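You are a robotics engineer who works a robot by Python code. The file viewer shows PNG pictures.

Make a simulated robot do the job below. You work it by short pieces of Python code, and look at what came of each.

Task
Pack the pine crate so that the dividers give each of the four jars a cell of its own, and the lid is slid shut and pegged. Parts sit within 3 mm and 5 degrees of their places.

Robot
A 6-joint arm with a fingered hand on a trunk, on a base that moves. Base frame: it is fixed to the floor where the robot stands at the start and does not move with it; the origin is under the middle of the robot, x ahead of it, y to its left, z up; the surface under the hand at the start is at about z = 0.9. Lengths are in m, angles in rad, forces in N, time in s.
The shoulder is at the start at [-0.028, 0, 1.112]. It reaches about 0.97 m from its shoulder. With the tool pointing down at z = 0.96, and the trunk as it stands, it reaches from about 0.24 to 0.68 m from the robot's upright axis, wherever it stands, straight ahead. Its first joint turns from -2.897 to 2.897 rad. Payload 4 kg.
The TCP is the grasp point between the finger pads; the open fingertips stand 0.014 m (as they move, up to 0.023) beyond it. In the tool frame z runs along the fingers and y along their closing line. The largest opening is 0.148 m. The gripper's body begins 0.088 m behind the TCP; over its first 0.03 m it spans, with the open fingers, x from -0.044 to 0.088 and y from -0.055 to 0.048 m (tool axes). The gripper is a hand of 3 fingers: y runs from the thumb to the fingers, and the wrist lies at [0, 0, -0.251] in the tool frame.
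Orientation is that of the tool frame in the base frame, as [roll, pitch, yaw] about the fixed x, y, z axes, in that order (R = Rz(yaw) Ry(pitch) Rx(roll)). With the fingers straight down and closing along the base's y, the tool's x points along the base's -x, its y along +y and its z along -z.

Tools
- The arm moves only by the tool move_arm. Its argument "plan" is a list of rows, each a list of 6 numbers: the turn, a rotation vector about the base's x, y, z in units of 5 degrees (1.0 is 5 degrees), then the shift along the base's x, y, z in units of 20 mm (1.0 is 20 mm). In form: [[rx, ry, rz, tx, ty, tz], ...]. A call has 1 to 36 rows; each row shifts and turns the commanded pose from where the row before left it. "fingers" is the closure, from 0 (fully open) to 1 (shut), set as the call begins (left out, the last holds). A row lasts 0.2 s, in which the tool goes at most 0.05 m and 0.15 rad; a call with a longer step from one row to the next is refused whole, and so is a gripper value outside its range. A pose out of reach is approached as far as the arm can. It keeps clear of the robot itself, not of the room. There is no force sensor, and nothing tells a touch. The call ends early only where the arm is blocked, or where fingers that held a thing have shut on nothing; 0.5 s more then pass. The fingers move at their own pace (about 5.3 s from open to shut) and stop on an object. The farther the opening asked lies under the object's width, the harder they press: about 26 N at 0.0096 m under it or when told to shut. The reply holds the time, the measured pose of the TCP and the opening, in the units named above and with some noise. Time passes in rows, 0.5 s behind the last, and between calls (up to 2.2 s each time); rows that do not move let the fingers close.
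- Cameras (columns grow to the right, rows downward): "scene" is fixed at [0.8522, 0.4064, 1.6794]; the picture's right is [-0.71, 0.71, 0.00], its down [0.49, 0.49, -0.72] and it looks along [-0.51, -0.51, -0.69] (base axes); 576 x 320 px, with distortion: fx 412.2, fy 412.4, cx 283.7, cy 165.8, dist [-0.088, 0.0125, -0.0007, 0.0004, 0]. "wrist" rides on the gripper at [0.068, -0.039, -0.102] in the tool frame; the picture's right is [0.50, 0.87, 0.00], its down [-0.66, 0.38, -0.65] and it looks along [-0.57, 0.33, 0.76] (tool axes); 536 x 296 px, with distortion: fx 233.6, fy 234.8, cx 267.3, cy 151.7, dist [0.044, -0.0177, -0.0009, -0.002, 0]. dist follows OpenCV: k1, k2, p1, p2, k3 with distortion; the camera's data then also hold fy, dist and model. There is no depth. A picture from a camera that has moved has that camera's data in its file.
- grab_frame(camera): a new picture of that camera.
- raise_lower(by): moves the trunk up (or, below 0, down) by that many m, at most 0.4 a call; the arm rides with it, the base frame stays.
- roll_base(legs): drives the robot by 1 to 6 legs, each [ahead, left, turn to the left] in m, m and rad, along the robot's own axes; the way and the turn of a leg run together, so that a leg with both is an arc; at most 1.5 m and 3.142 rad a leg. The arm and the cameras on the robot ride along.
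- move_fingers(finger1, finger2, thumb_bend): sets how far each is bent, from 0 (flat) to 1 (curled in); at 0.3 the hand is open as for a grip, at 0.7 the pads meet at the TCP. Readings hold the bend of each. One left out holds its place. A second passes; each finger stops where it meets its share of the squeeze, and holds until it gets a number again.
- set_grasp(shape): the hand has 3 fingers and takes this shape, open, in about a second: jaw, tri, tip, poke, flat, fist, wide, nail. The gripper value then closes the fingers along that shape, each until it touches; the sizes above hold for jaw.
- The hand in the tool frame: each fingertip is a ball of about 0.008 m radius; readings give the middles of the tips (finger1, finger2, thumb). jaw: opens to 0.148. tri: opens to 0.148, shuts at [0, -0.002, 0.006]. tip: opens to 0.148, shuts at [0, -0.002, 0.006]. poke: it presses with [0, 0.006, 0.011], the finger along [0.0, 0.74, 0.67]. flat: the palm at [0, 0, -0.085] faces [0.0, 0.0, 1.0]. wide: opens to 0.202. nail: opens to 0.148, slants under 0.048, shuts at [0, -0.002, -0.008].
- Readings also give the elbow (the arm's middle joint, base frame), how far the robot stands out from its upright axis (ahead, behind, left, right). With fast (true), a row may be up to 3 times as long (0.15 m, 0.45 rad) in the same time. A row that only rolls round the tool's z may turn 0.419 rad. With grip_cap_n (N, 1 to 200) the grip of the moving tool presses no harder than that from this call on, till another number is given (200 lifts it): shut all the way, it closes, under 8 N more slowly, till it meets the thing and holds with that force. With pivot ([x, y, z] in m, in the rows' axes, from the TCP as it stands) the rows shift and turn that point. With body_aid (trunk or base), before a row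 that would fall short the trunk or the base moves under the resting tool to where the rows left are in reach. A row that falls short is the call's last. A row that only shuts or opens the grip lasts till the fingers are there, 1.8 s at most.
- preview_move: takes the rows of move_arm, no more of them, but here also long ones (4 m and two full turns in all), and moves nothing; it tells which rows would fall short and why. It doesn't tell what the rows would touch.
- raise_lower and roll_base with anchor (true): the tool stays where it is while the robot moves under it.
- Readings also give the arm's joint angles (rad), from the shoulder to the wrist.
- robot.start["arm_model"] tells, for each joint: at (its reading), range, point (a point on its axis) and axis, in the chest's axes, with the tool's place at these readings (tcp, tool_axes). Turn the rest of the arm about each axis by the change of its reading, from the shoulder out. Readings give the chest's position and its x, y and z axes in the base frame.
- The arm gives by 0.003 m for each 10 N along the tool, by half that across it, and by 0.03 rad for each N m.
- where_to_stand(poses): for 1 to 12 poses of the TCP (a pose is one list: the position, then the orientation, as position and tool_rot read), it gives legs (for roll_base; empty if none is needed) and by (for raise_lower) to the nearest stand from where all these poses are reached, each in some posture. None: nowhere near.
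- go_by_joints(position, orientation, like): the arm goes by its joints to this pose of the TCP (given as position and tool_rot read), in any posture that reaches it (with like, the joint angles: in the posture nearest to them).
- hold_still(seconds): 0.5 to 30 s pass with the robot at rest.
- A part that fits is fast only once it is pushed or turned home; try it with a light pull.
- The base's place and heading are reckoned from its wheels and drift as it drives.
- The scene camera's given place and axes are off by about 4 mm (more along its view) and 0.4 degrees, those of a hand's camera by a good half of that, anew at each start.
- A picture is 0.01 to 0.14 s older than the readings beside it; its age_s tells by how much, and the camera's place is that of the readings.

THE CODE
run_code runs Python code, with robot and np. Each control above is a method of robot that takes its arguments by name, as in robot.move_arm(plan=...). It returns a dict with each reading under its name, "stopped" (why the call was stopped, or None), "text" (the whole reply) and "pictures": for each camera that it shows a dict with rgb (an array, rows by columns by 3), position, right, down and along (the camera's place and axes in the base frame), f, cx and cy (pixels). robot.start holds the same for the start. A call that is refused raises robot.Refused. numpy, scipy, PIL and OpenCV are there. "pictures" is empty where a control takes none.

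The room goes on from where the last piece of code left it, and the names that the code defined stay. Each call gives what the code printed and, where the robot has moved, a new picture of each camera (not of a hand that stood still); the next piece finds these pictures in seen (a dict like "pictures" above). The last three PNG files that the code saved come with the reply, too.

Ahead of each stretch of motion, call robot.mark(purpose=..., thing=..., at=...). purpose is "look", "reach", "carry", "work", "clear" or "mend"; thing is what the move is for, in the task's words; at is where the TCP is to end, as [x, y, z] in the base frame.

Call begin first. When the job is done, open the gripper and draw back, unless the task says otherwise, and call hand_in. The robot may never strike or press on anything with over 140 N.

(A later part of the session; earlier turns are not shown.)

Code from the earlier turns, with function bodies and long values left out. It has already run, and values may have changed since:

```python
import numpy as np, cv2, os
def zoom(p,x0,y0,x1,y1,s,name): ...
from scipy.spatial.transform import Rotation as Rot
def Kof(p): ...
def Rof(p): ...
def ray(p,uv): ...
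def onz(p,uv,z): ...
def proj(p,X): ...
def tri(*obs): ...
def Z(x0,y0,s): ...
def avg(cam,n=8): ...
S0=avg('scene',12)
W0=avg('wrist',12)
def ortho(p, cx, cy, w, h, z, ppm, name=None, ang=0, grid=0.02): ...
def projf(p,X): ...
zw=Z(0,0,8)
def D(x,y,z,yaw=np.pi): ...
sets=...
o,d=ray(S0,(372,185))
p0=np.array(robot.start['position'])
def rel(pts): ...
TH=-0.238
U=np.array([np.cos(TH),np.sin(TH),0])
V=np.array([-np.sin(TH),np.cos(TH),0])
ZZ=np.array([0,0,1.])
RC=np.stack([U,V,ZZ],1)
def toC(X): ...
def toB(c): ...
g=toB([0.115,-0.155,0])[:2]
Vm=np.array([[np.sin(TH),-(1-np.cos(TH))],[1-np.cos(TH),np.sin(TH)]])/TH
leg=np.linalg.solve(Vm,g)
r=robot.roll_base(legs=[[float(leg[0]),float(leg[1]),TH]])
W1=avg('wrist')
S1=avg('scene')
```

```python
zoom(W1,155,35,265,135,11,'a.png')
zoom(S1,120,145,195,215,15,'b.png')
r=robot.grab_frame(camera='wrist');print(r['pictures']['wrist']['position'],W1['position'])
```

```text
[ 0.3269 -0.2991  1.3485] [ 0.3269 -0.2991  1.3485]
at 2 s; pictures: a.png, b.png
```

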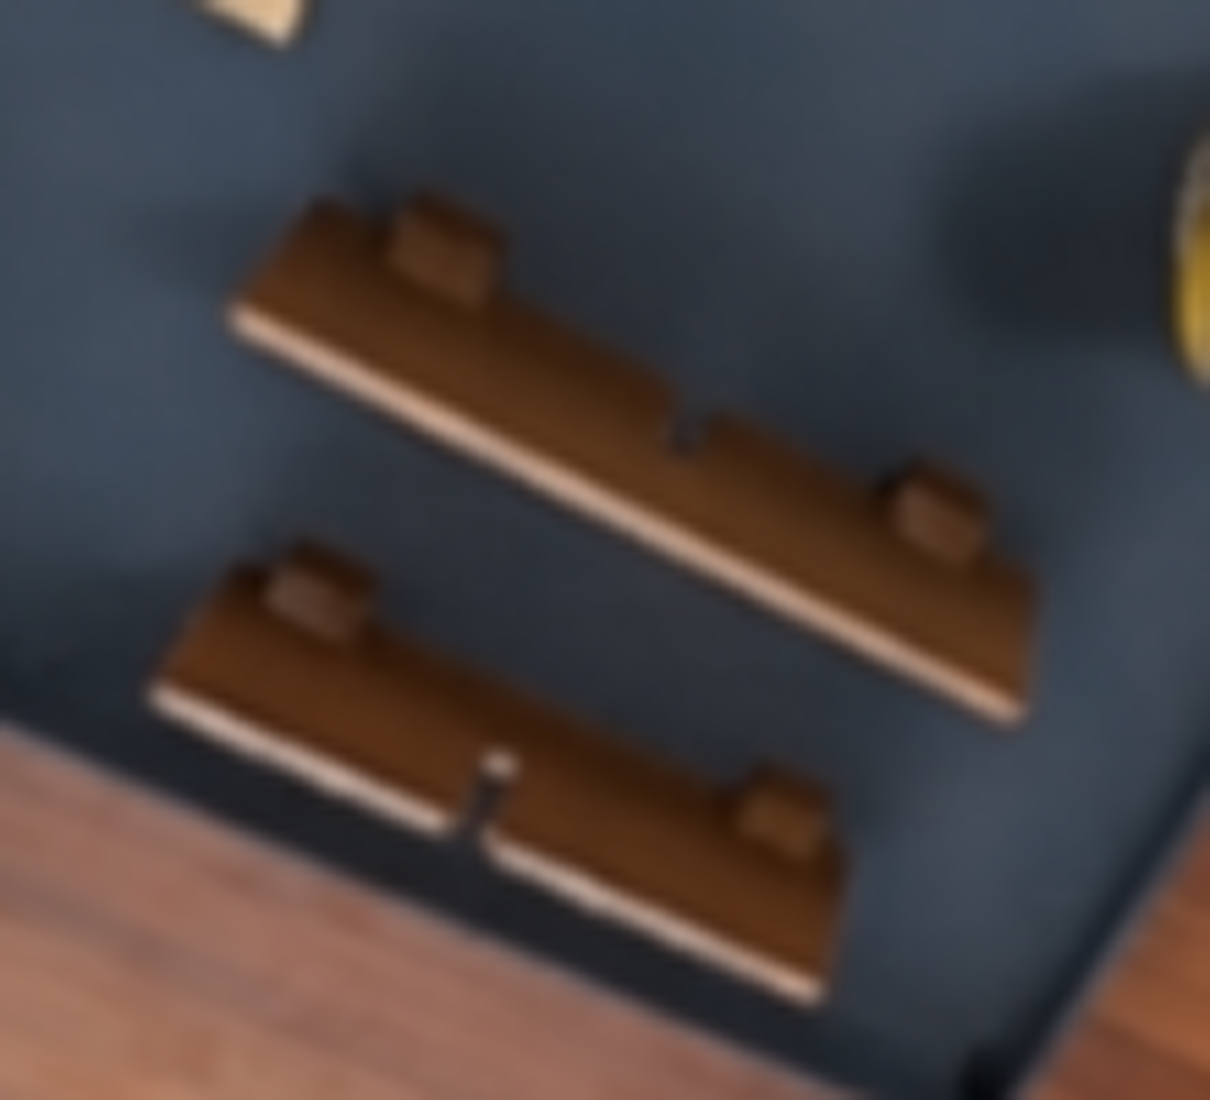

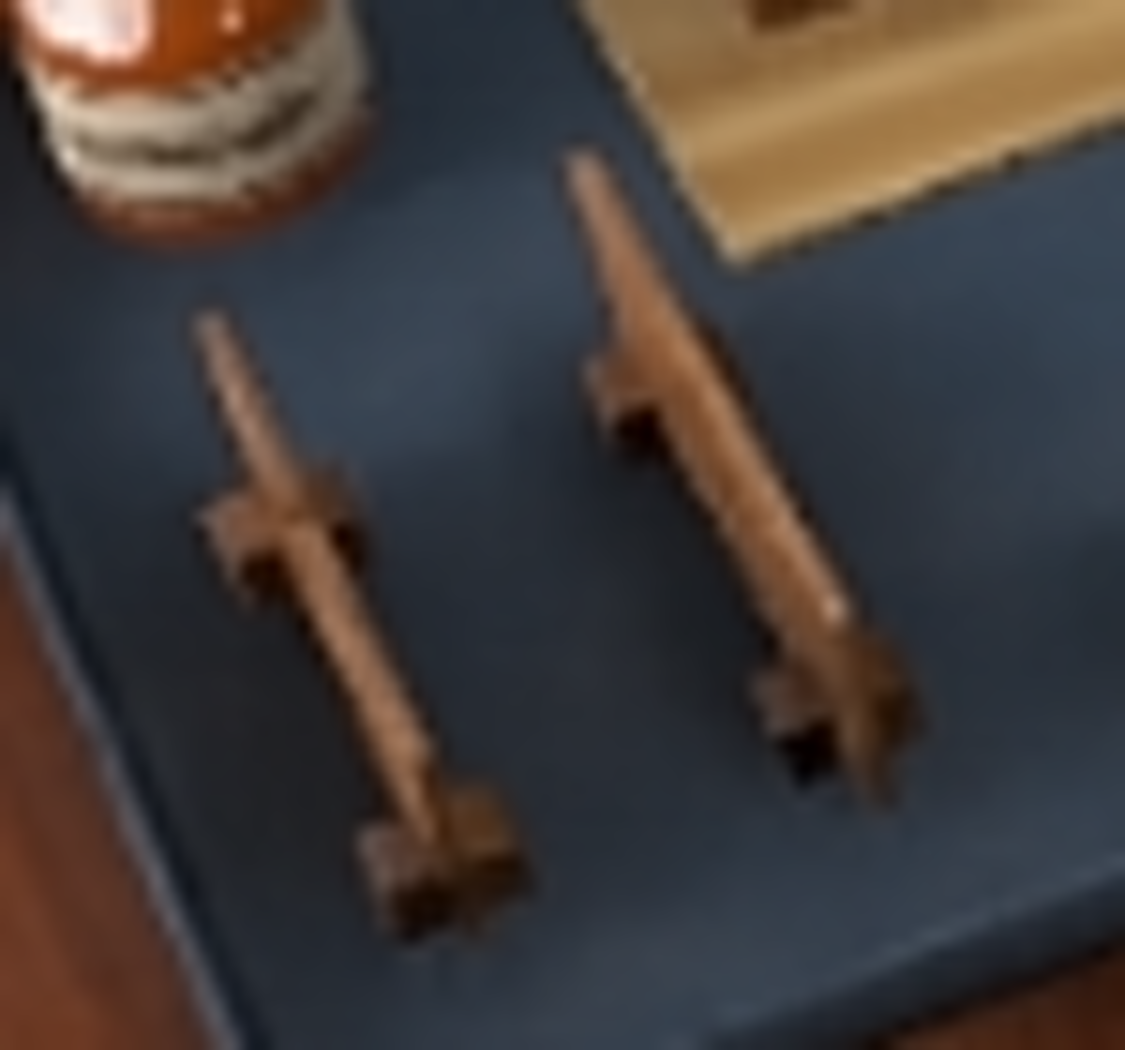

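```python
z1=Z(155,35,11);z2=Z(120,145,15)
for n,a,b in[('d1 -v',(150,692),(207,315)),('d1 +v',(823,997),(420,757)),('d2 -v',(228,316),(580,152)),('d2 +v',(1024,714),(836,612)),('lid c',(286,48),(735,268)),('d2 bot',(1040,578),(880,805)),('d1 bot',(850,850),(480,935))]:
    X,e=tri((W1,z1(*a)),(S1,z2(*b)));print(n,toC(X),e,toC(onz(W1,z1(*a),.95)))
print('notch',toC(onz(W1,z1(470,838),.95)),toC(onz(W1,z1(498,763),.927)))
print(toC(tri((W1,z1(823,997)),(W0,zw(398,609)))[0]),toC(tri((W1,z1(1024,714)),(W0,zw(524,386)))[0]))
```

```text
d1 -v [ 0.6678 -0.2678  0.9466] [0.0003, 0.0003] [ 0.6651 -0.2672  0.95  ]
d1 +v [ 0.6673 -0.1442  0.948 ] [0.0013, 0.0013] [ 0.6645 -0.144   0.95  ]
d2 -v [ 0.5974 -0.2738  0.9472] [0.0003, 0.0003] [ 0.5956 -0.2732  0.95  ]
d2 +v [ 0.5967 -0.1387  0.9486] [0.0023, 0.0023] [ 0.5937 -0.138   0.95  ]
lid c [ 0.5744 -0.2842  0.8996] [0.0001, 0.0001] [ 0.5536 -0.2763  0.95  ]
d2 bot [ 0.5965 -0.1399  0.8998] [0.0035, 0.0035] [ 0.5703 -0.1469  0.95  ]
d1 bot [ 0.666  -0.1463  0.9009] [0.0026, 0.0026] [ 0.6332 -0.1527  0.95  ]
notch [ 0.665  -0.2116  0.95  ] [ 0.6632 -0.2122  0.927 ]
[ 0.66   -0.145   0.9574] [ 0.5906 -0.139   0.9582]
at 2 s; pictures: none, as the robot has not moved
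```

```python
from scipy.spatial.transform import Slerp
from scipy.ndimage import gaussian_filter1d, map_coordinates
def Rpsi(psi):
    a=np.radians(psi);x=np.array([np.cos(a),np.sin(a),0]);z=np.array([0,0,-1.]);return RC@np.stack([x,np.cross(z,x),z],1)
def Rm(r): return Rot.from_euler('xyz',r['tool_rot']).as_matrix()
last={'position':[0.4025,-0.2779,1.2465],'tool_rot':[-3.14,0.002,2.905]}
def state(r=None):
    r=r or last;R=RC.T@Rm(r);psi=np.degrees(np.arctan2(R[1,0],R[0,0]))
    return toC(r['position']),psi,np.degrees(R[:2,2])
cmd=np.array(list(state()[0])+[state()[1]%360]);print(cmd)
def show(r):
    p,psi,t=state(r);print('t',r['time'],'pos',p,'psi %.2f'%psi,'tilt',t.round(2),'cmd',cmd,'grip',r['grip_width'],'stopped',r['stopped']);print('  tips',r['fingertips'],'q',r['joint angles'],'chest',r['chest position'])
def path(wps,step=0.04,astep=8.0,rnd=0.03,start=None):
    P=np.array([cmd if start is None else start]+[list(w) for w in wps],float)
    sc=np.array([1,1,1,step/astep])
    pts=[P[0]]
    for i in range(1,len(P)-1):
        a,b,c=P[i-1],P[i],P[i+1];la=np.linalg.norm((b-a)*sc);lc=np.linalg.norm((c-b)*sc)
        rr=rnd[i-1] if hasattr(rnd,'__len__') else rnd
        A=b+(a-b)*min(rr/la,.5);C=b+(c-b)*min(rr/lc,.5)
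        for t in np.linspace(0,1,15): pts.append((1-t)**2*A+2*t*(1-t)*b+t*t*C)
    pts.append(P[-1]);pts=np.array(pts);d=np.diff(pts,axis=0)
    ds=np.maximum(np.linalg.norm(d[:,:3],axis=1)/step,np.abs(d[:,3])/astep);s=np.r_[0,np.cumsum(ds)];L=s[-1]
    n=1
    while True:
        w=np.minimum(1,np.minimum((np.arange(n)+1)/3,(n-np.arange(n))/4))
        if w.sum()>=L: break
        n+=1
    ss=np.r_[0,np.cumsum(w)]/w.sum()*L
    return np.stack([np.interp(ss,s,pts[:,k]) for k in range(4)],1)
def rows_of(Q):
    d=np.diff(Q,axis=0);return [[0.,0.,float(x[3]/5)]+[float(y) for y in toB(x[:3])/.02] for x in d]
def go(wps,step=0.04,astep=8.0,rnd=0.03,pre=0,post=0,**kw):
    global cmd,last
    Q=path(wps,step,astep,rnd);rows=[[0.]*6]*pre+rows_of(Q)+[[0.]*6]*post
    r=robot.move_arm(plan=rows,**kw);cmd=Q[-1].copy();last=r;print(len(rows),'rows');show(r);return r
def grip(f,n=1,**kw):
    global last
    r=robot.move_arm(plan=[[0.]*6]*n,fingers=f,**kw);last=r;show(r);return r
def mark(purpose,thing,c): robot.mark(purpose=purpose,thing=thing,at=[round(float(x),4) for x in toB(list(c)[:3])])
views={}
def snap(name,n=6):
    w=avg('wrist',n);s=avg('scene',n);w['r']={k:v for k,v in last.items() if k!='pictures'};w['cmd']=cmd.copy();views[name]=(w,s);return w,s
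mark('reach','divider with the notch up',[.670,-.196,.946])
go([[.670,-.196,1.0,90]],fingers=0.72)
w,s=snap('d1hover');zoom(w,0,0,536,296,2.5,'a.png')
```

```text
[  0.4567  -0.1752   1.2465 180.0806]
14 rows
t 5.5 pos [ 0.6694 -0.196   0.999 ] psi 90.24 tilt [-0.03  0.11] cmd [ 0.67  -0.196  1.    90.   ] grip 0.0423 stopped None
  tips [[0.0252, 0.0143, 0.0057], [-0.0253, 0.0144, 0.0053], [0.0003, -0.0288, 0.006]] q [0.08, 0.534, 0.0, 1.384, 0.016, 1.082, -0.089] chest [0.0173, -0.161, 1.1162]
at 5 s; pictures: scene, wrist, a.png
```

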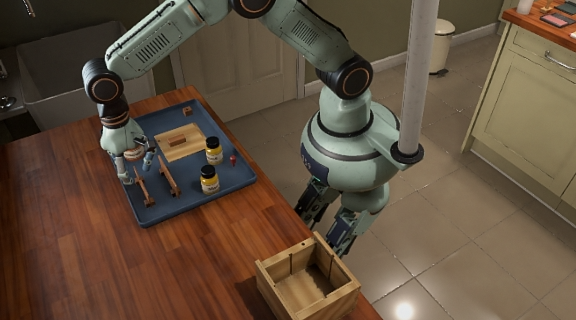

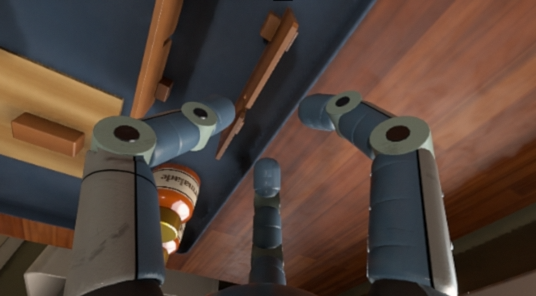

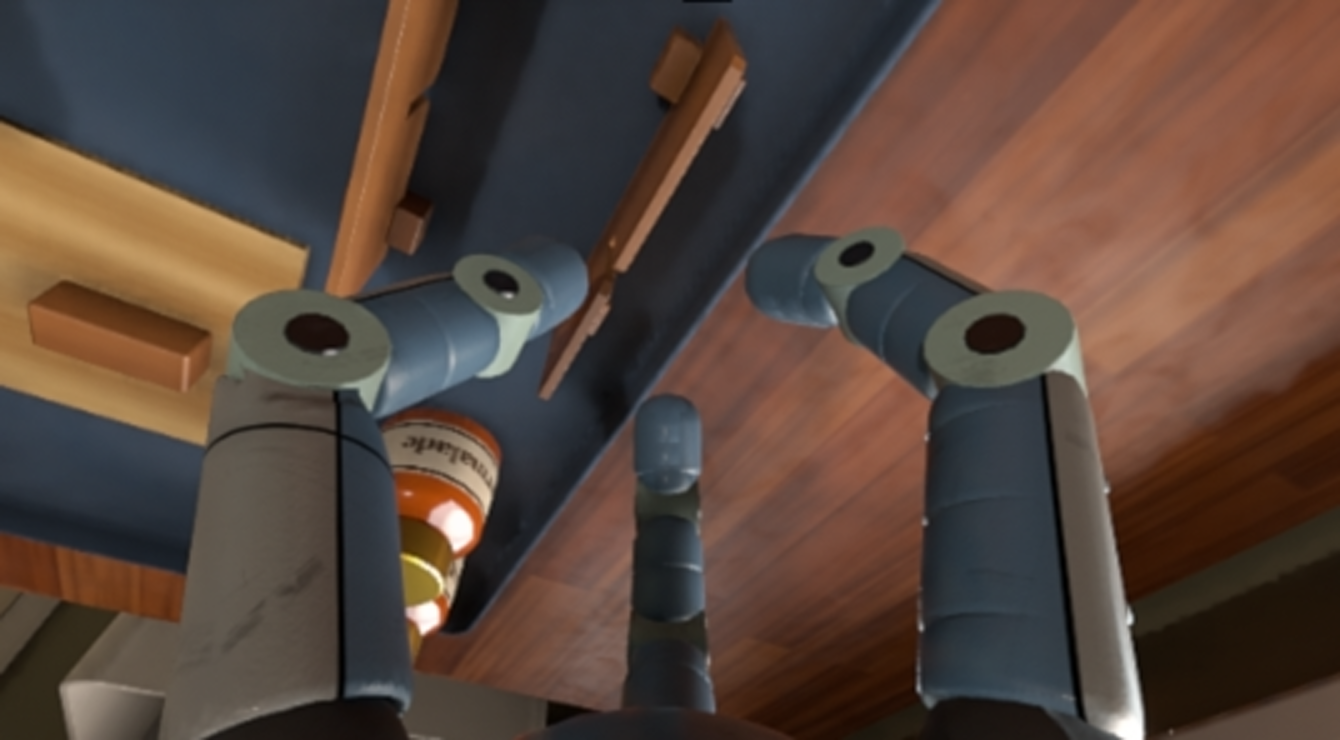

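```python
w,s=views['d1hover']
def toolcam(w):
    R=Rm(w['r']);p=np.array(w['r']['position']);t=dict(w);t['position']=R.T@(w['position']-p)
    for k in('right','down','along'):t[k]=R.T@w[k]
    return t
t=toolcam(w);print(t['position'],t['right'],t['down'],t['along'])
zz=Z(0,0,2.5)
def onplane(p,uv,n,c):
    o,d=ray(p,uv);n=np.array(n,float);return o+d*(c-o@n)/(d@n)
for uv in[(316,332),(501,283)]:print('thumb',onplane(t,zz(*uv),[1,0,0],.009))
for uv in[(212,327),(240,173)]:print('thumb open',onplane(t,zz(*uv),[1,0,0],.009))
print((projf(t,last['fingertips'])+.5)*2.5)
zoom(w,200,0,320,170,7,'a.png');zoom(s,90,110,190,215,10,'b.png')
```

```text
[ 0.0698 -0.0382 -0.1029] [0.5008 0.8656 0.0005] [-0.655   0.3793 -0.6535] [-0.5659  0.327   0.7569]
thumb [ 0.009  -0.0545 -0.0423]
thumb [ 0.009  -0.0365 -0.0157]
thumb open [ 0.009  -0.0633 -0.0474]
thumb open [ 0.009  -0.075  -0.0177]
[[778.3783 277.0623]
 [661.8207 424.5618]
 [544.502  275.9262]]
at 5 s; pictures: a.png, b.png
```

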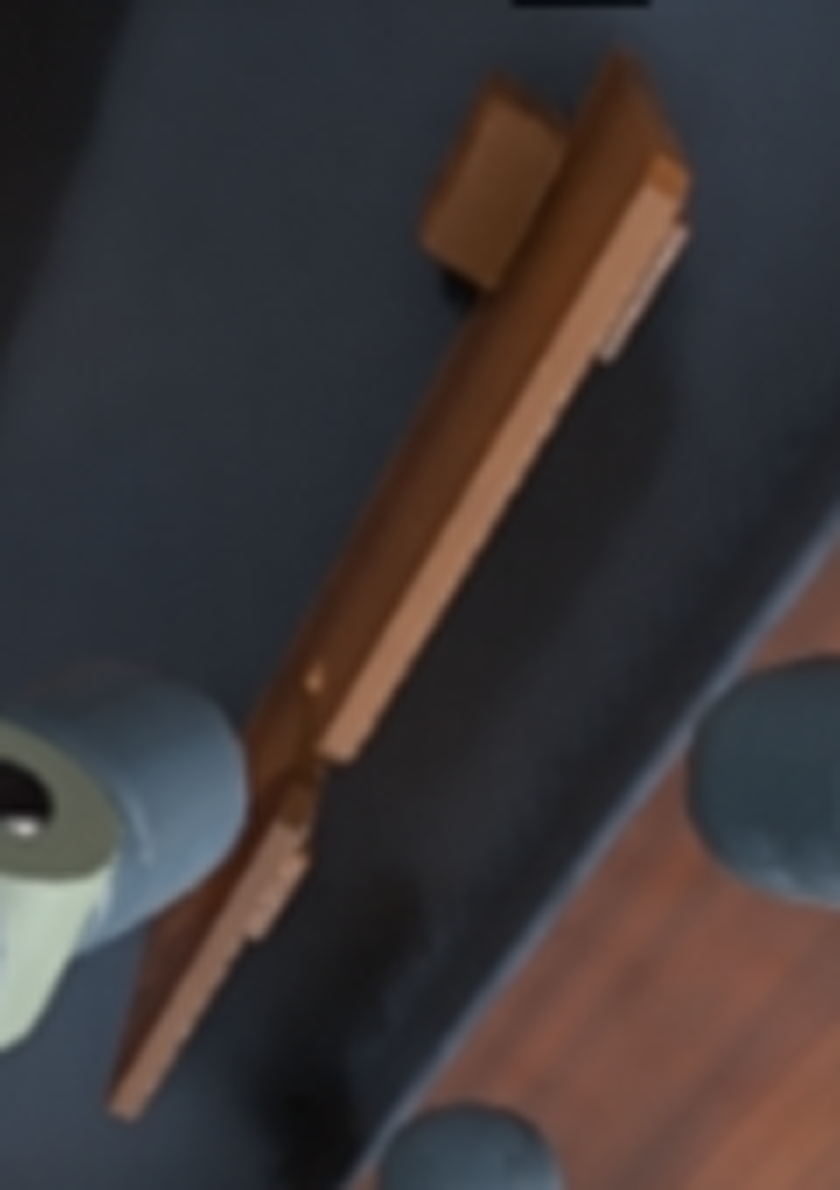

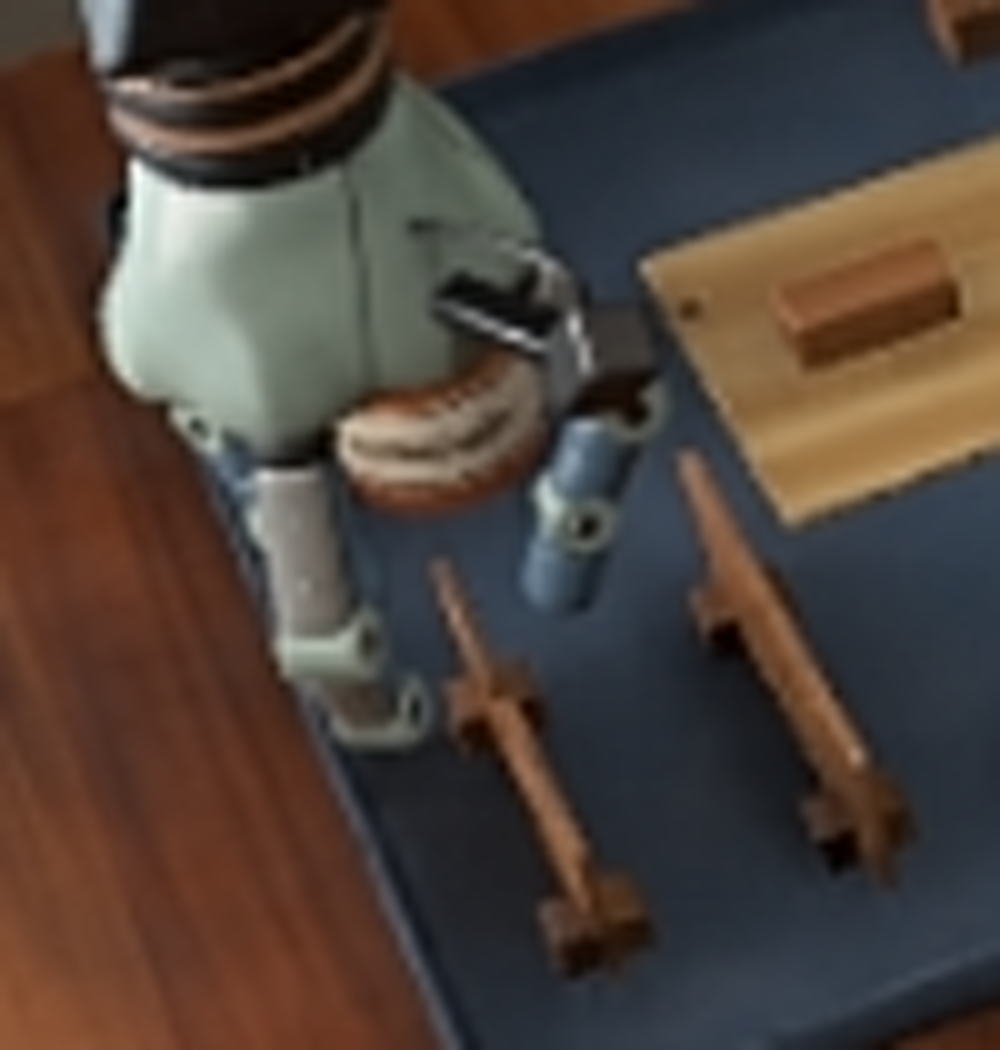

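```python
CAMT=np.array([.068,-.0388,-.102]);RCT=Rof(toolcam(dict(W0,r=robot.start)))
def tcp_from_cam(w):
    R=Rof(w).T@RCT;p=w['position']-R@CAMT;Rc=RC.T@R
    return toC(p),round(np.degrees(np.arctan2(Rc[1,0],Rc[0,0])),2),np.degrees(Rc[:2,2])
print(RCT)
for q in(last['pictures'].get('wrist'),w,seen['wrist']):
    if q: print(q['position'],tcp_from_cam(q),q.get('age_s'))
z3=Z(200,0,7)
for n,a,b,c in[('d1 -v',(150,692),(207,315),(122,1116)),('d1 +v',(823,997),(420,757),(665,194))]:
    X,e=tri((W1,z1(*a)),(w,z3(*c)));X2,e2=tri((S1,z2(*b)),(w,z3(*c)));print(n,toC(X),e,toC(X2),e2,toC(onz(w,z3(*c),.948)))
for uv in[(648,184),(682,203),(320,745),(350,765),(280,815),(306,830)]:print(uv,toC(onz(w,z3(*uv),.948)))
for uv in[(612,45),(634,55)]:print(uv,toC(onz(w,z3(*uv),.900)),toC(onz(w,z3(*uv),.905)))
print('lid corner',toC(tri((W1,z1(286,48)),(w,zz(309,249)))[0]),toC(tri((S1,z2(735,268)),(w,zz(309,249)))[0]))
```

```text
[[ 0.4992  0.8665  0.0002]
 [-0.6555  0.3778 -0.6539]
 [-0.5667  0.3263  0.7565]]
[ 0.5833 -0.2718  1.1021] (array([ 0.67  , -0.1941,  0.9999]), np.float64(90.35), array([-0.0617,  0.1324])) 0.022
[ 0.5833 -0.2718  1.1021] (array([ 0.67  , -0.1941,  0.9999]), np.float64(90.35), array([-0.0617,  0.1324])) 0.022
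d1 -v [ 0.6626 -0.2666  0.9531] [0.0003, 0.0003] [ 0.6667 -0.2863  0.9314] [0.0002, 0.0002] [ 0.6634 -0.271   0.948 ]
d1 +v [ 0.66   -0.1465  0.958 ] [0.0015, 0.0015] [ 0.6661 -0.1509  0.9416] [0.0018, 0.0018] [ 0.663  -0.1493  0.948 ]
(648, 184) [ 0.6613 -0.1494  0.948 ]
(682, 203) [ 0.6646 -0.1491  0.948 ]
(320, 745) [ 0.6612 -0.2108  0.948 ]
(350, 765) [ 0.665  -0.2113  0.948 ]
(280, 815) [ 0.6613 -0.2207  0.948 ]
(306, 830) [ 0.6646 -0.221   0.948 ]
(612, 45) [ 0.6602 -0.1477  0.9   ] [ 0.6595 -0.1472  0.905 ]
(634, 55) [ 0.6627 -0.1473  0.9   ] [ 0.6619 -0.1468  0.905 ]
lid corner [ 0.5711 -0.283   0.9077] [ 0.5709 -0.2896  0.8969]
at 5 s; pictures: none, as the robot has not moved
```

```python
AM=robot.start['arm_model']
LOG=[]
CH0=np.array([0.01725,-0.16115,1.1162])
def fk(r):
    q=np.array(r['joint angles'])-np.array(AM['at']);T=np.eye(4)
    for i in range(7):
        a=np.array(AM['axis'][i]);
        if np.linalg.norm(a)<.5: continue
        a=a/np.linalg.norm(a);R=Rot.from_rotvec(a*q[i]).as_matrix();p=np.array(AM['point'][i]);M=np.eye(4);M[:3,:3]=R;M[:3,3]=p-R@p;T=T@M
    p=T[:3,:3]@np.array(AM['tcp'])+T[:3,3];R=T[:3,:3]@np.array(AM['tool_axes']).T
    Rc=np.array(r['chest axes']).T
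    return CH0+Rc@p,Rc@R
def fkstate(r):
    p,R=fk(r);R=RC.T@R;return toC(p),np.degrees(np.arctan2(R[1,0],R[0,0])),np.degrees(R[:2,2])
def show(r):
    p,psi,t=state(r);pf,psf,tf=fkstate(r)
    print('t',r['time'],'cmd',cmd,'grip',r['grip_width'],'stopped',r['stopped'])
    wr=lambda a:(a+180)%360-180
    print('  read-cmd',((p-cmd[:3])*1e3).round(1),'%.2f'%wr(psi-cmd[3]),t.round(2),' fk-cmd',((pf-cmd[:3])*1e3).round(1),'%.2f'%wr(psf-cmd[3]),tf.round(2))
    pc=None
    if r['pictures'].get('wrist'):
        pc=tcp_from_cam(r['pictures']['wrist']);print('  cam-cmd',((pc[0]-cmd[:3])*1e3).round(1),'%.2f'%wr(pc[1]-cmd[3]),pc[2].round(2))
    print('  tips',r['fingertips'],'q',r['joint angles'],'chest',r['chest position'],r['trunk travel left (down, up)'])
    LOG.append((cmd.copy(),{k:v for k,v in r.items() if k!='pictures'},pc))
show(last)
go([[.666,-.209,.950,90]],step=0.025,fingers=0.78)
w,s=snap('d1low');zoom(w,160,0,400,230,5,'a.png')
```

```text
t 5.5 cmd [ 0.67  -0.196  1.    90.   ] grip 0.0423 stopped None
  read-cmd [-0.6 -0.  -1. ] 0.24 [-0.03  0.11]  fk-cmd [-0.6  1.2 -0.7] 0.30 [-0.13  0.16]
  tips [[0.0252, 0.0143, 0.0057], [-0.0253, 0.0144, 0.0053], [0.0003, -0.0288, 0.006]] q [0.08, 0.534, 0.0, 1.384, 0.016, 1.082, -0.089] chest [0.0173, -0.161, 1.1162] [-0.263, 0.054]
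5 rows
t 6.9 cmd [ 0.666 -0.209  0.95  90.   ] grip 0.0311 stopped None
  read-cmd [-0.   0.2  1.5] 0.30 [-0.03  0.11]  fk-cmd [ 0.9 -0.4  1.5] 0.36 [0.13 0.12]
  tips [[0.0212, 0.0121, 0.0062], [-0.0208, 0.0117, 0.0055], [0.0001, -0.0246, 0.0064]] q [0.105, 0.586, 0.0, 1.44, 0.021, 0.97, -0.119] chest [0.017, -0.161, 1.1161] [-0.263, 0.054]
at 7 s; pictures: scene, wrist, a.png
```

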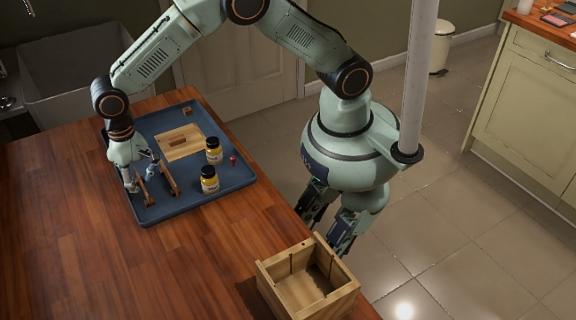

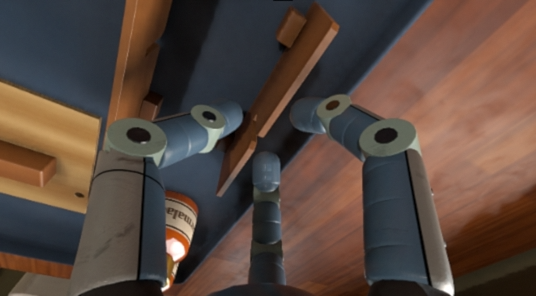

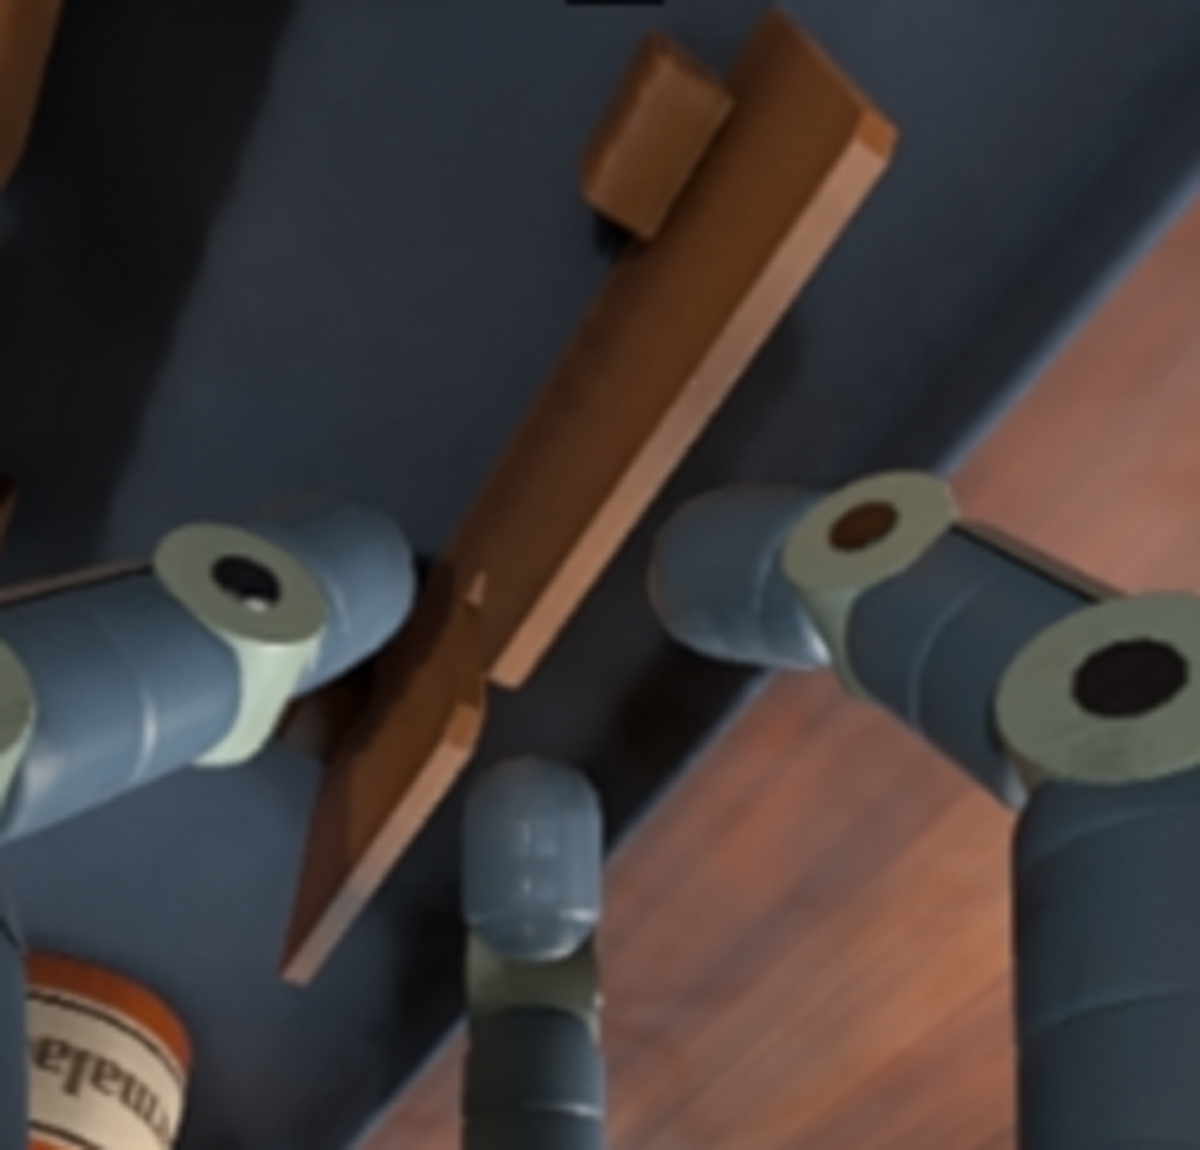

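```python
def atpose(w,p,psi):
    t=dict(w);R=Rpsi(psi);t['position']=toB(p)+R@CAMT;M=RCT@R.T
    t['right'],t['down'],t['along']=M;return t
def intool(w):
    t=dict(w);t['position']=CAMT.copy();t['right'],t['down'],t['along']=RCT;return t
wa=views['d1hover'][0];wb=views['d1low'][0]
print(tcp_from_cam(wb),tcp_from_cam(seen['wrist']))
z4=Z(160,0,5)
pairs=[('-v top',(122,1116),(291,981)),('+v top',(665,194),(871,149)),('+v chamf',(676,163),(880,121)),('notch+',(335,757),(505,684)),('notch-',(293,822),(458,741)),('bottom +v',(612,45),(775,6)),('holder a',(420,238),(583,193)),('holder b',(493,295),(651,241))]
for A,B in[(wa,wb),(atpose(wa,[.67,-.196,1.0],90.3),atpose(wb,[.666,-.209,.95],90.3))]:
    for n,a,b in pairs:
        X,e=tri((A,z3(*a)),(B,z4(*b)));print(n,toC(X),e)
t=intool(wb)
for n,a,b in pairs[:5]:print(n,onz(t,z4(*b),-.003),onz(t,z4(*b),0))
```

```text
(array([ 0.6648, -0.2085,  0.9505]), np.float64(90.43), array([-0.0792,  0.1781])) (array([ 0.6648, -0.2085,  0.9505]), np.float64(90.43), array([-0.0792,  0.1781]))
-v top [ 0.6632 -0.2737  0.9456] [0.0008, 0.0008]
+v top [ 0.6643 -0.15    0.9407] [0.0004, 0.0004]
+v chamf [ 0.6644 -0.148   0.9381] [0.0003, 0.0003]
notch+ [ 0.6643 -0.2146  0.9422] [0.0002, 0.0002]
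notch- [ 0.6636 -0.2244  0.9428] [0.0005, 0.0005]
bottom +v [ 0.6603 -0.1476  0.8977] [0.0004, 0.0004]
holder a [ 0.6522 -0.1753  0.8938] [0.0001, 0.0001]
holder b [ 0.6621 -0.1752  0.8972] [0.0004, 0.0004]
-v top [ 0.6647 -0.2789  0.942 ] [0.0, 0.0]
+v top [ 0.6619 -0.15    0.9516] [0.0008, 0.0008]
+v chamf [ 0.6619 -0.1481  0.9492] [0.0007, 0.0007]
notch+ [ 0.665  -0.2161  0.9416] [0.0008, 0.0008]
notch- [ 0.6647 -0.227   0.9407] [0.0005, 0.0005]
bottom +v [ 0.6576 -0.1476  0.9159] [0.0006, 0.0006]
holder a [ 0.6497 -0.1713  0.9172] [0.0007, 0.0007]
holder b [ 0.6592 -0.1723  0.9153] [0.001, 0.001]
-v top [-0.0561 -0.0054 -0.003 ] [-0.0598 -0.0043  0.    ]
+v top [ 0.0599 -0.0047 -0.003 ] [ 0.0597 -0.0037  0.    ]
+v chamf [ 0.0617 -0.0054 -0.003 ] [ 0.0615 -0.0044  0.    ]
notch+ [ 0.0013 -0.0045 -0.003 ] [-0.0007 -0.0035  0.    ]
notch- [-0.0081 -0.0052 -0.003 ] [-0.0105 -0.0042  0.    ]
at 7 s; pictures: none, as the robot has not moved
```

```python
go([[.6655,-.209,.946,89.8]],step=0.025,post=4,fingers=1.0)
w,s=snap('d1grip');zoom(w,160,0,400,230,5,'a.png');print(tcp_from_cam(w))
```

```text
5 rows
t 8.4 cmd [ 0.6655 -0.209   0.946  89.8   ] grip 0.004 stopped None
  read-cmd [ 1.  -1.4  0.4] -0.02 [-0.03  0.06]  fk-cmd [ 0.8 -0.5  0.5] 0.03 [-0.04  0.13]
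  tips [[0.0062, 0.0041, 0.003], [-0.0052, 0.004, 0.0052], [-0.0004, -0.0081, 0.0043]] q [0.105, 0.593, 0.0, 1.443, 0.021, 0.963, -0.11] chest [0.0168, -0.161, 1.1161] [-0.263, 0.054]
(array([ 0.6646, -0.2089,  0.9452]), np.float64(89.9), array([-0.1062,  0.1255]))
at 8 s; pictures: scene, wrist, a.png
```

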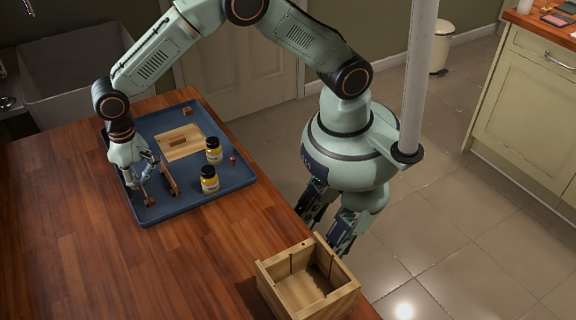

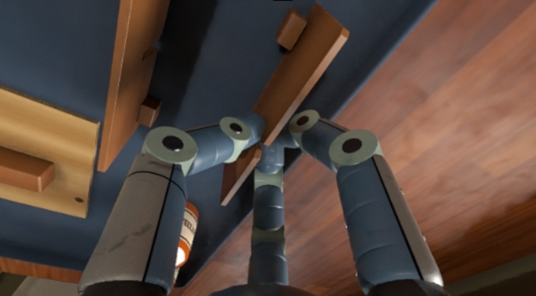

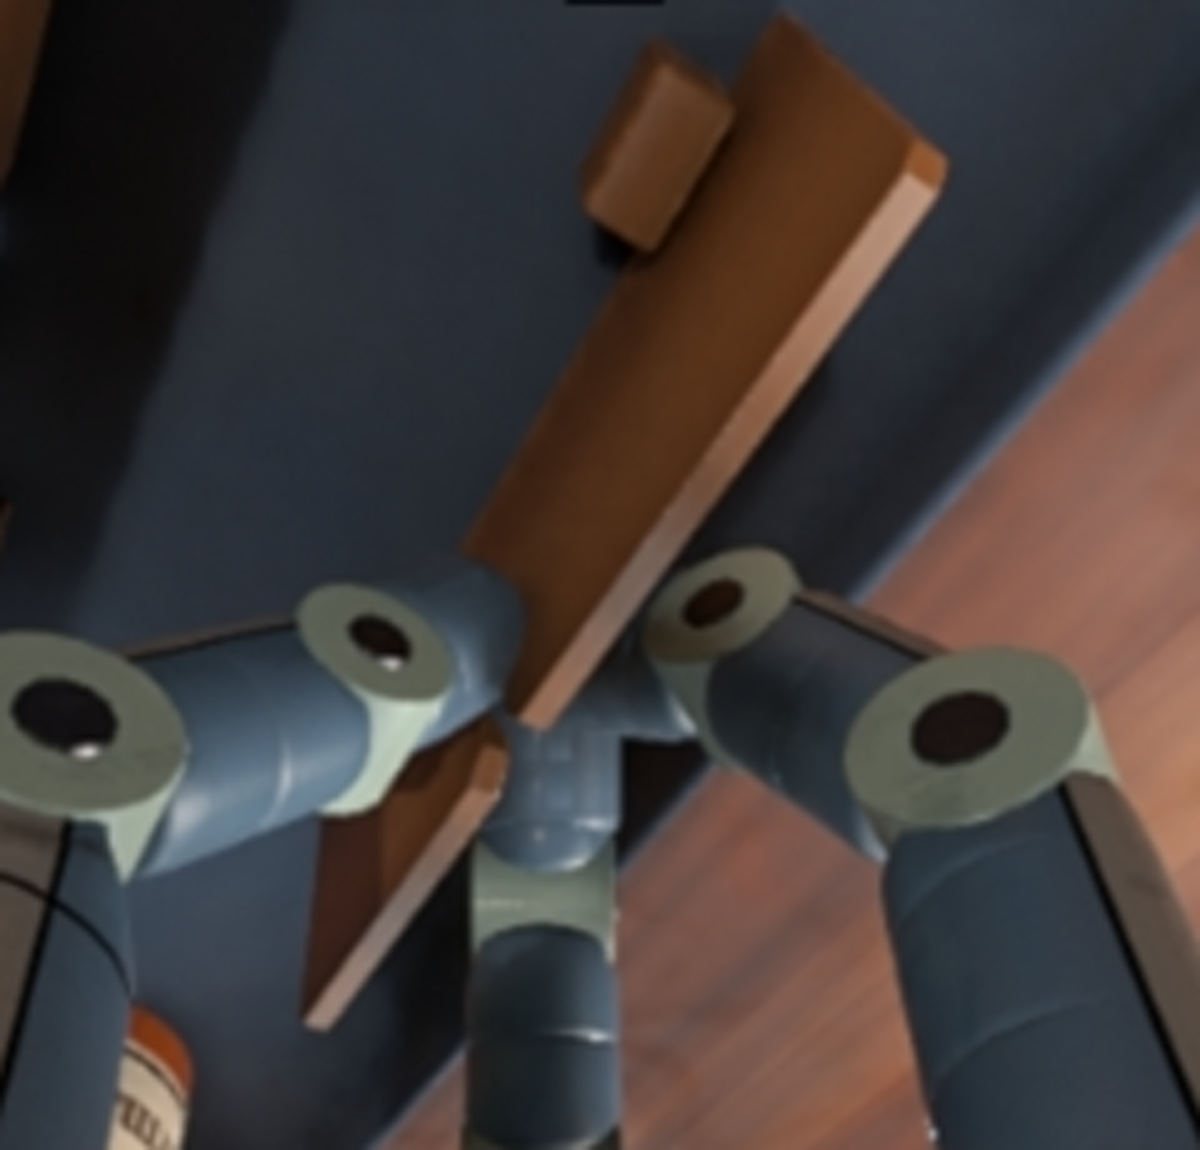

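```python
mark('carry','divider with the notch up',[.474,.254,.955])
go([[.6655,-.209,1.0,89.8]],step=0.025)
w,s=snap('d1lift');zoom(w,160,0,400,230,5,'a.png');zoom(s,90,110,190,215,10,'b.png');print(tcp_from_cam(w))
```

```text
5 rows
t 9.8 cmd [ 0.6655 -0.209   1.     89.8   ] grip 0.0039 stopped None
  read-cmd [ 1.7 -2.1  0.5] -0.02 [0.03 0.06]  fk-cmd [ 0.2 -1.1  1.4] 0.09 [-0.03  0.18]
  tips [[0.0053, 0.0038, 0.0043], [-0.0041, 0.0042, 0.0044], [-0.0004, -0.0081, 0.0043]] q [0.108, 0.525, 0.0, 1.395, 0.021, 1.079, -0.112] chest [0.017, -0.161, 1.1161] [-0.263, 0.054]
(array([ 0.6643, -0.2112,  1.0009]), np.float64(89.86), array([0.0413, 0.0908]))
at 10 s; pictures: scene, wrist, a.png, b.png
```

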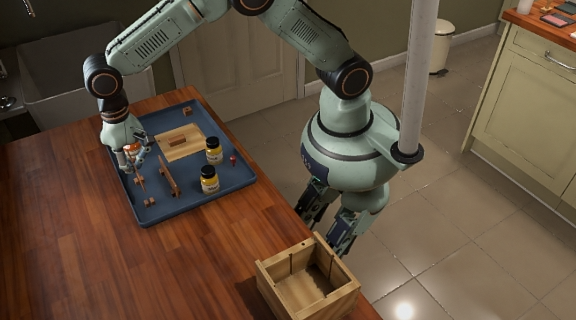

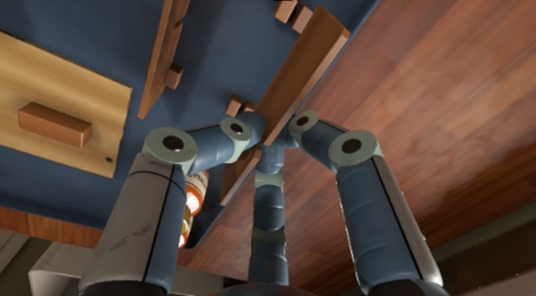

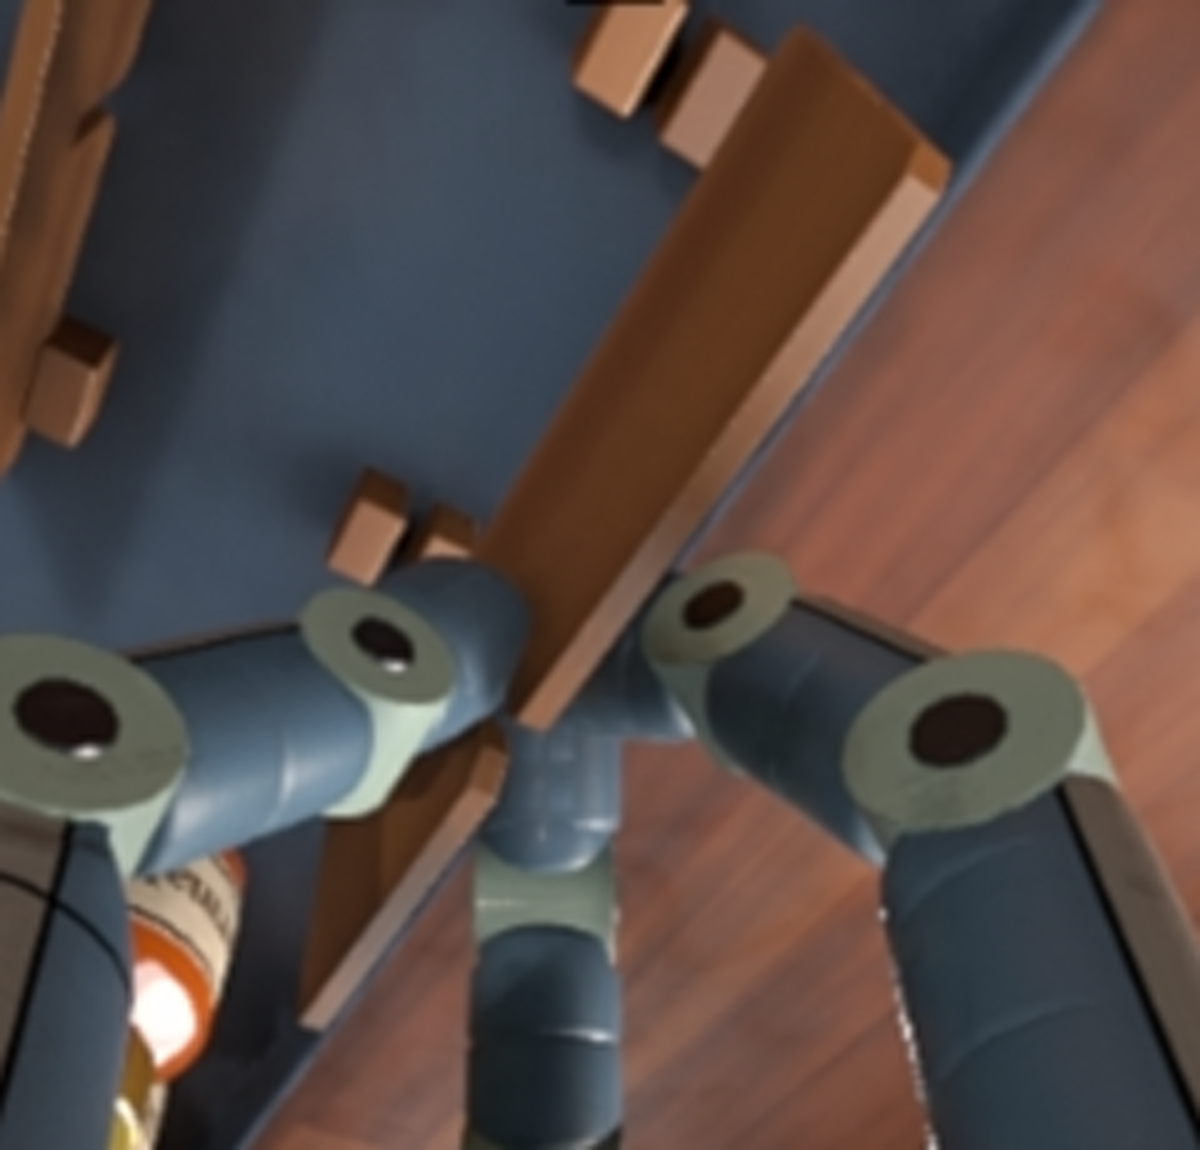

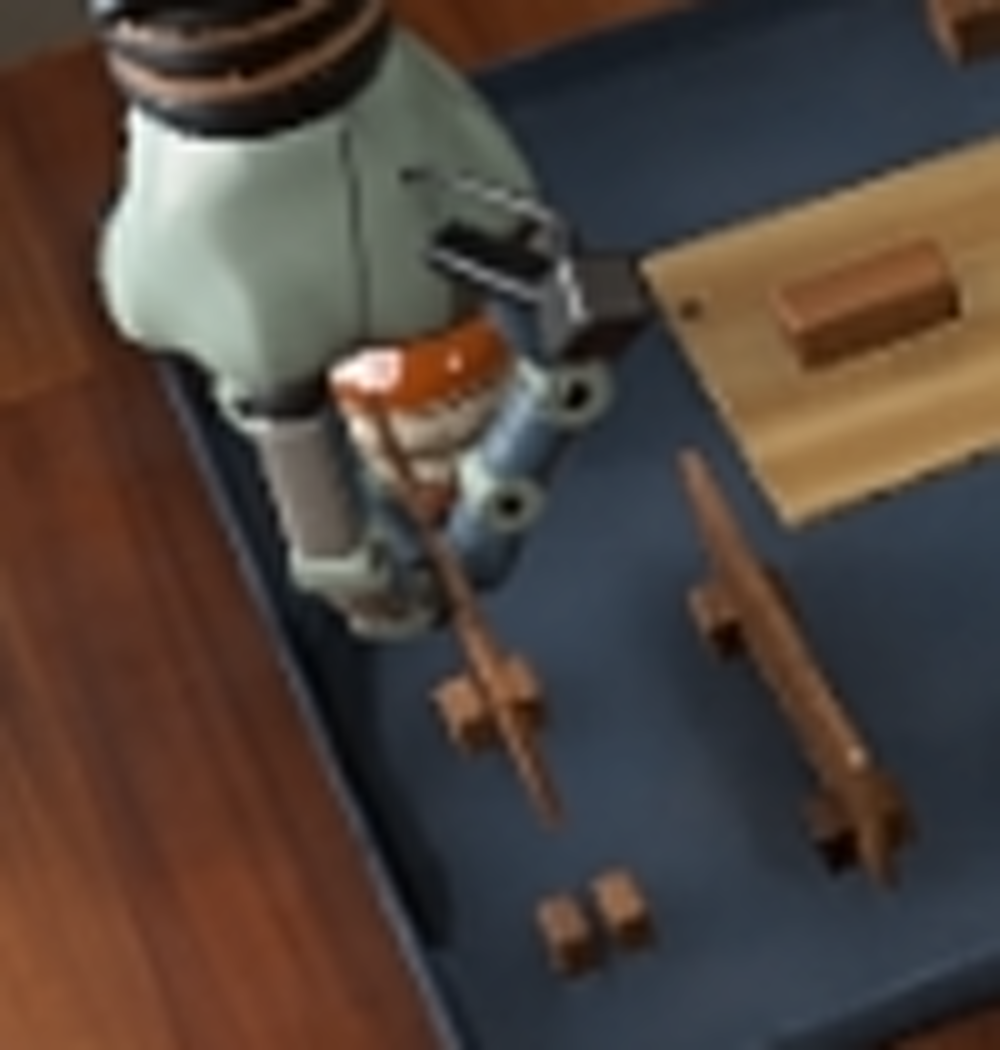

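```python
go([[.65,-.17,1.055,90],[.475,.254,1.058,90]],rnd=0.05)
w,s=snap('d1crate');zoom(w,100,0,420,200,4,'a.png');zoom(s,240,160,390,320,7,'b.png');print(tcp_from_cam(w))
```

```text
16 rows
t 13.6 cmd [ 0.475  0.254  1.058 90.   ] grip 0.0039 stopped None
  read-cmd [ 1.2 -1.   0.2] 0.18 [0.03 0.06]  fk-cmd [ 1.1 -0.9  1.2] 0.17 [-0.05 -0.07]
  tips [[0.0053, 0.0038, 0.0043], [-0.0041, 0.0042, 0.0044], [-0.0004, -0.0081, 0.0043]] q [-0.843, 0.461, 0.0, 1.41, -0.117, 1.178, 0.883] chest [0.017, -0.161, 1.1161] [-0.263, 0.054]
(array([0.4752, 0.2545, 1.0582]), np.float64(90.33), array([ 0.0007, -0.0023]))
at 14 s; pictures: scene, wrist, a.png, b.png
```

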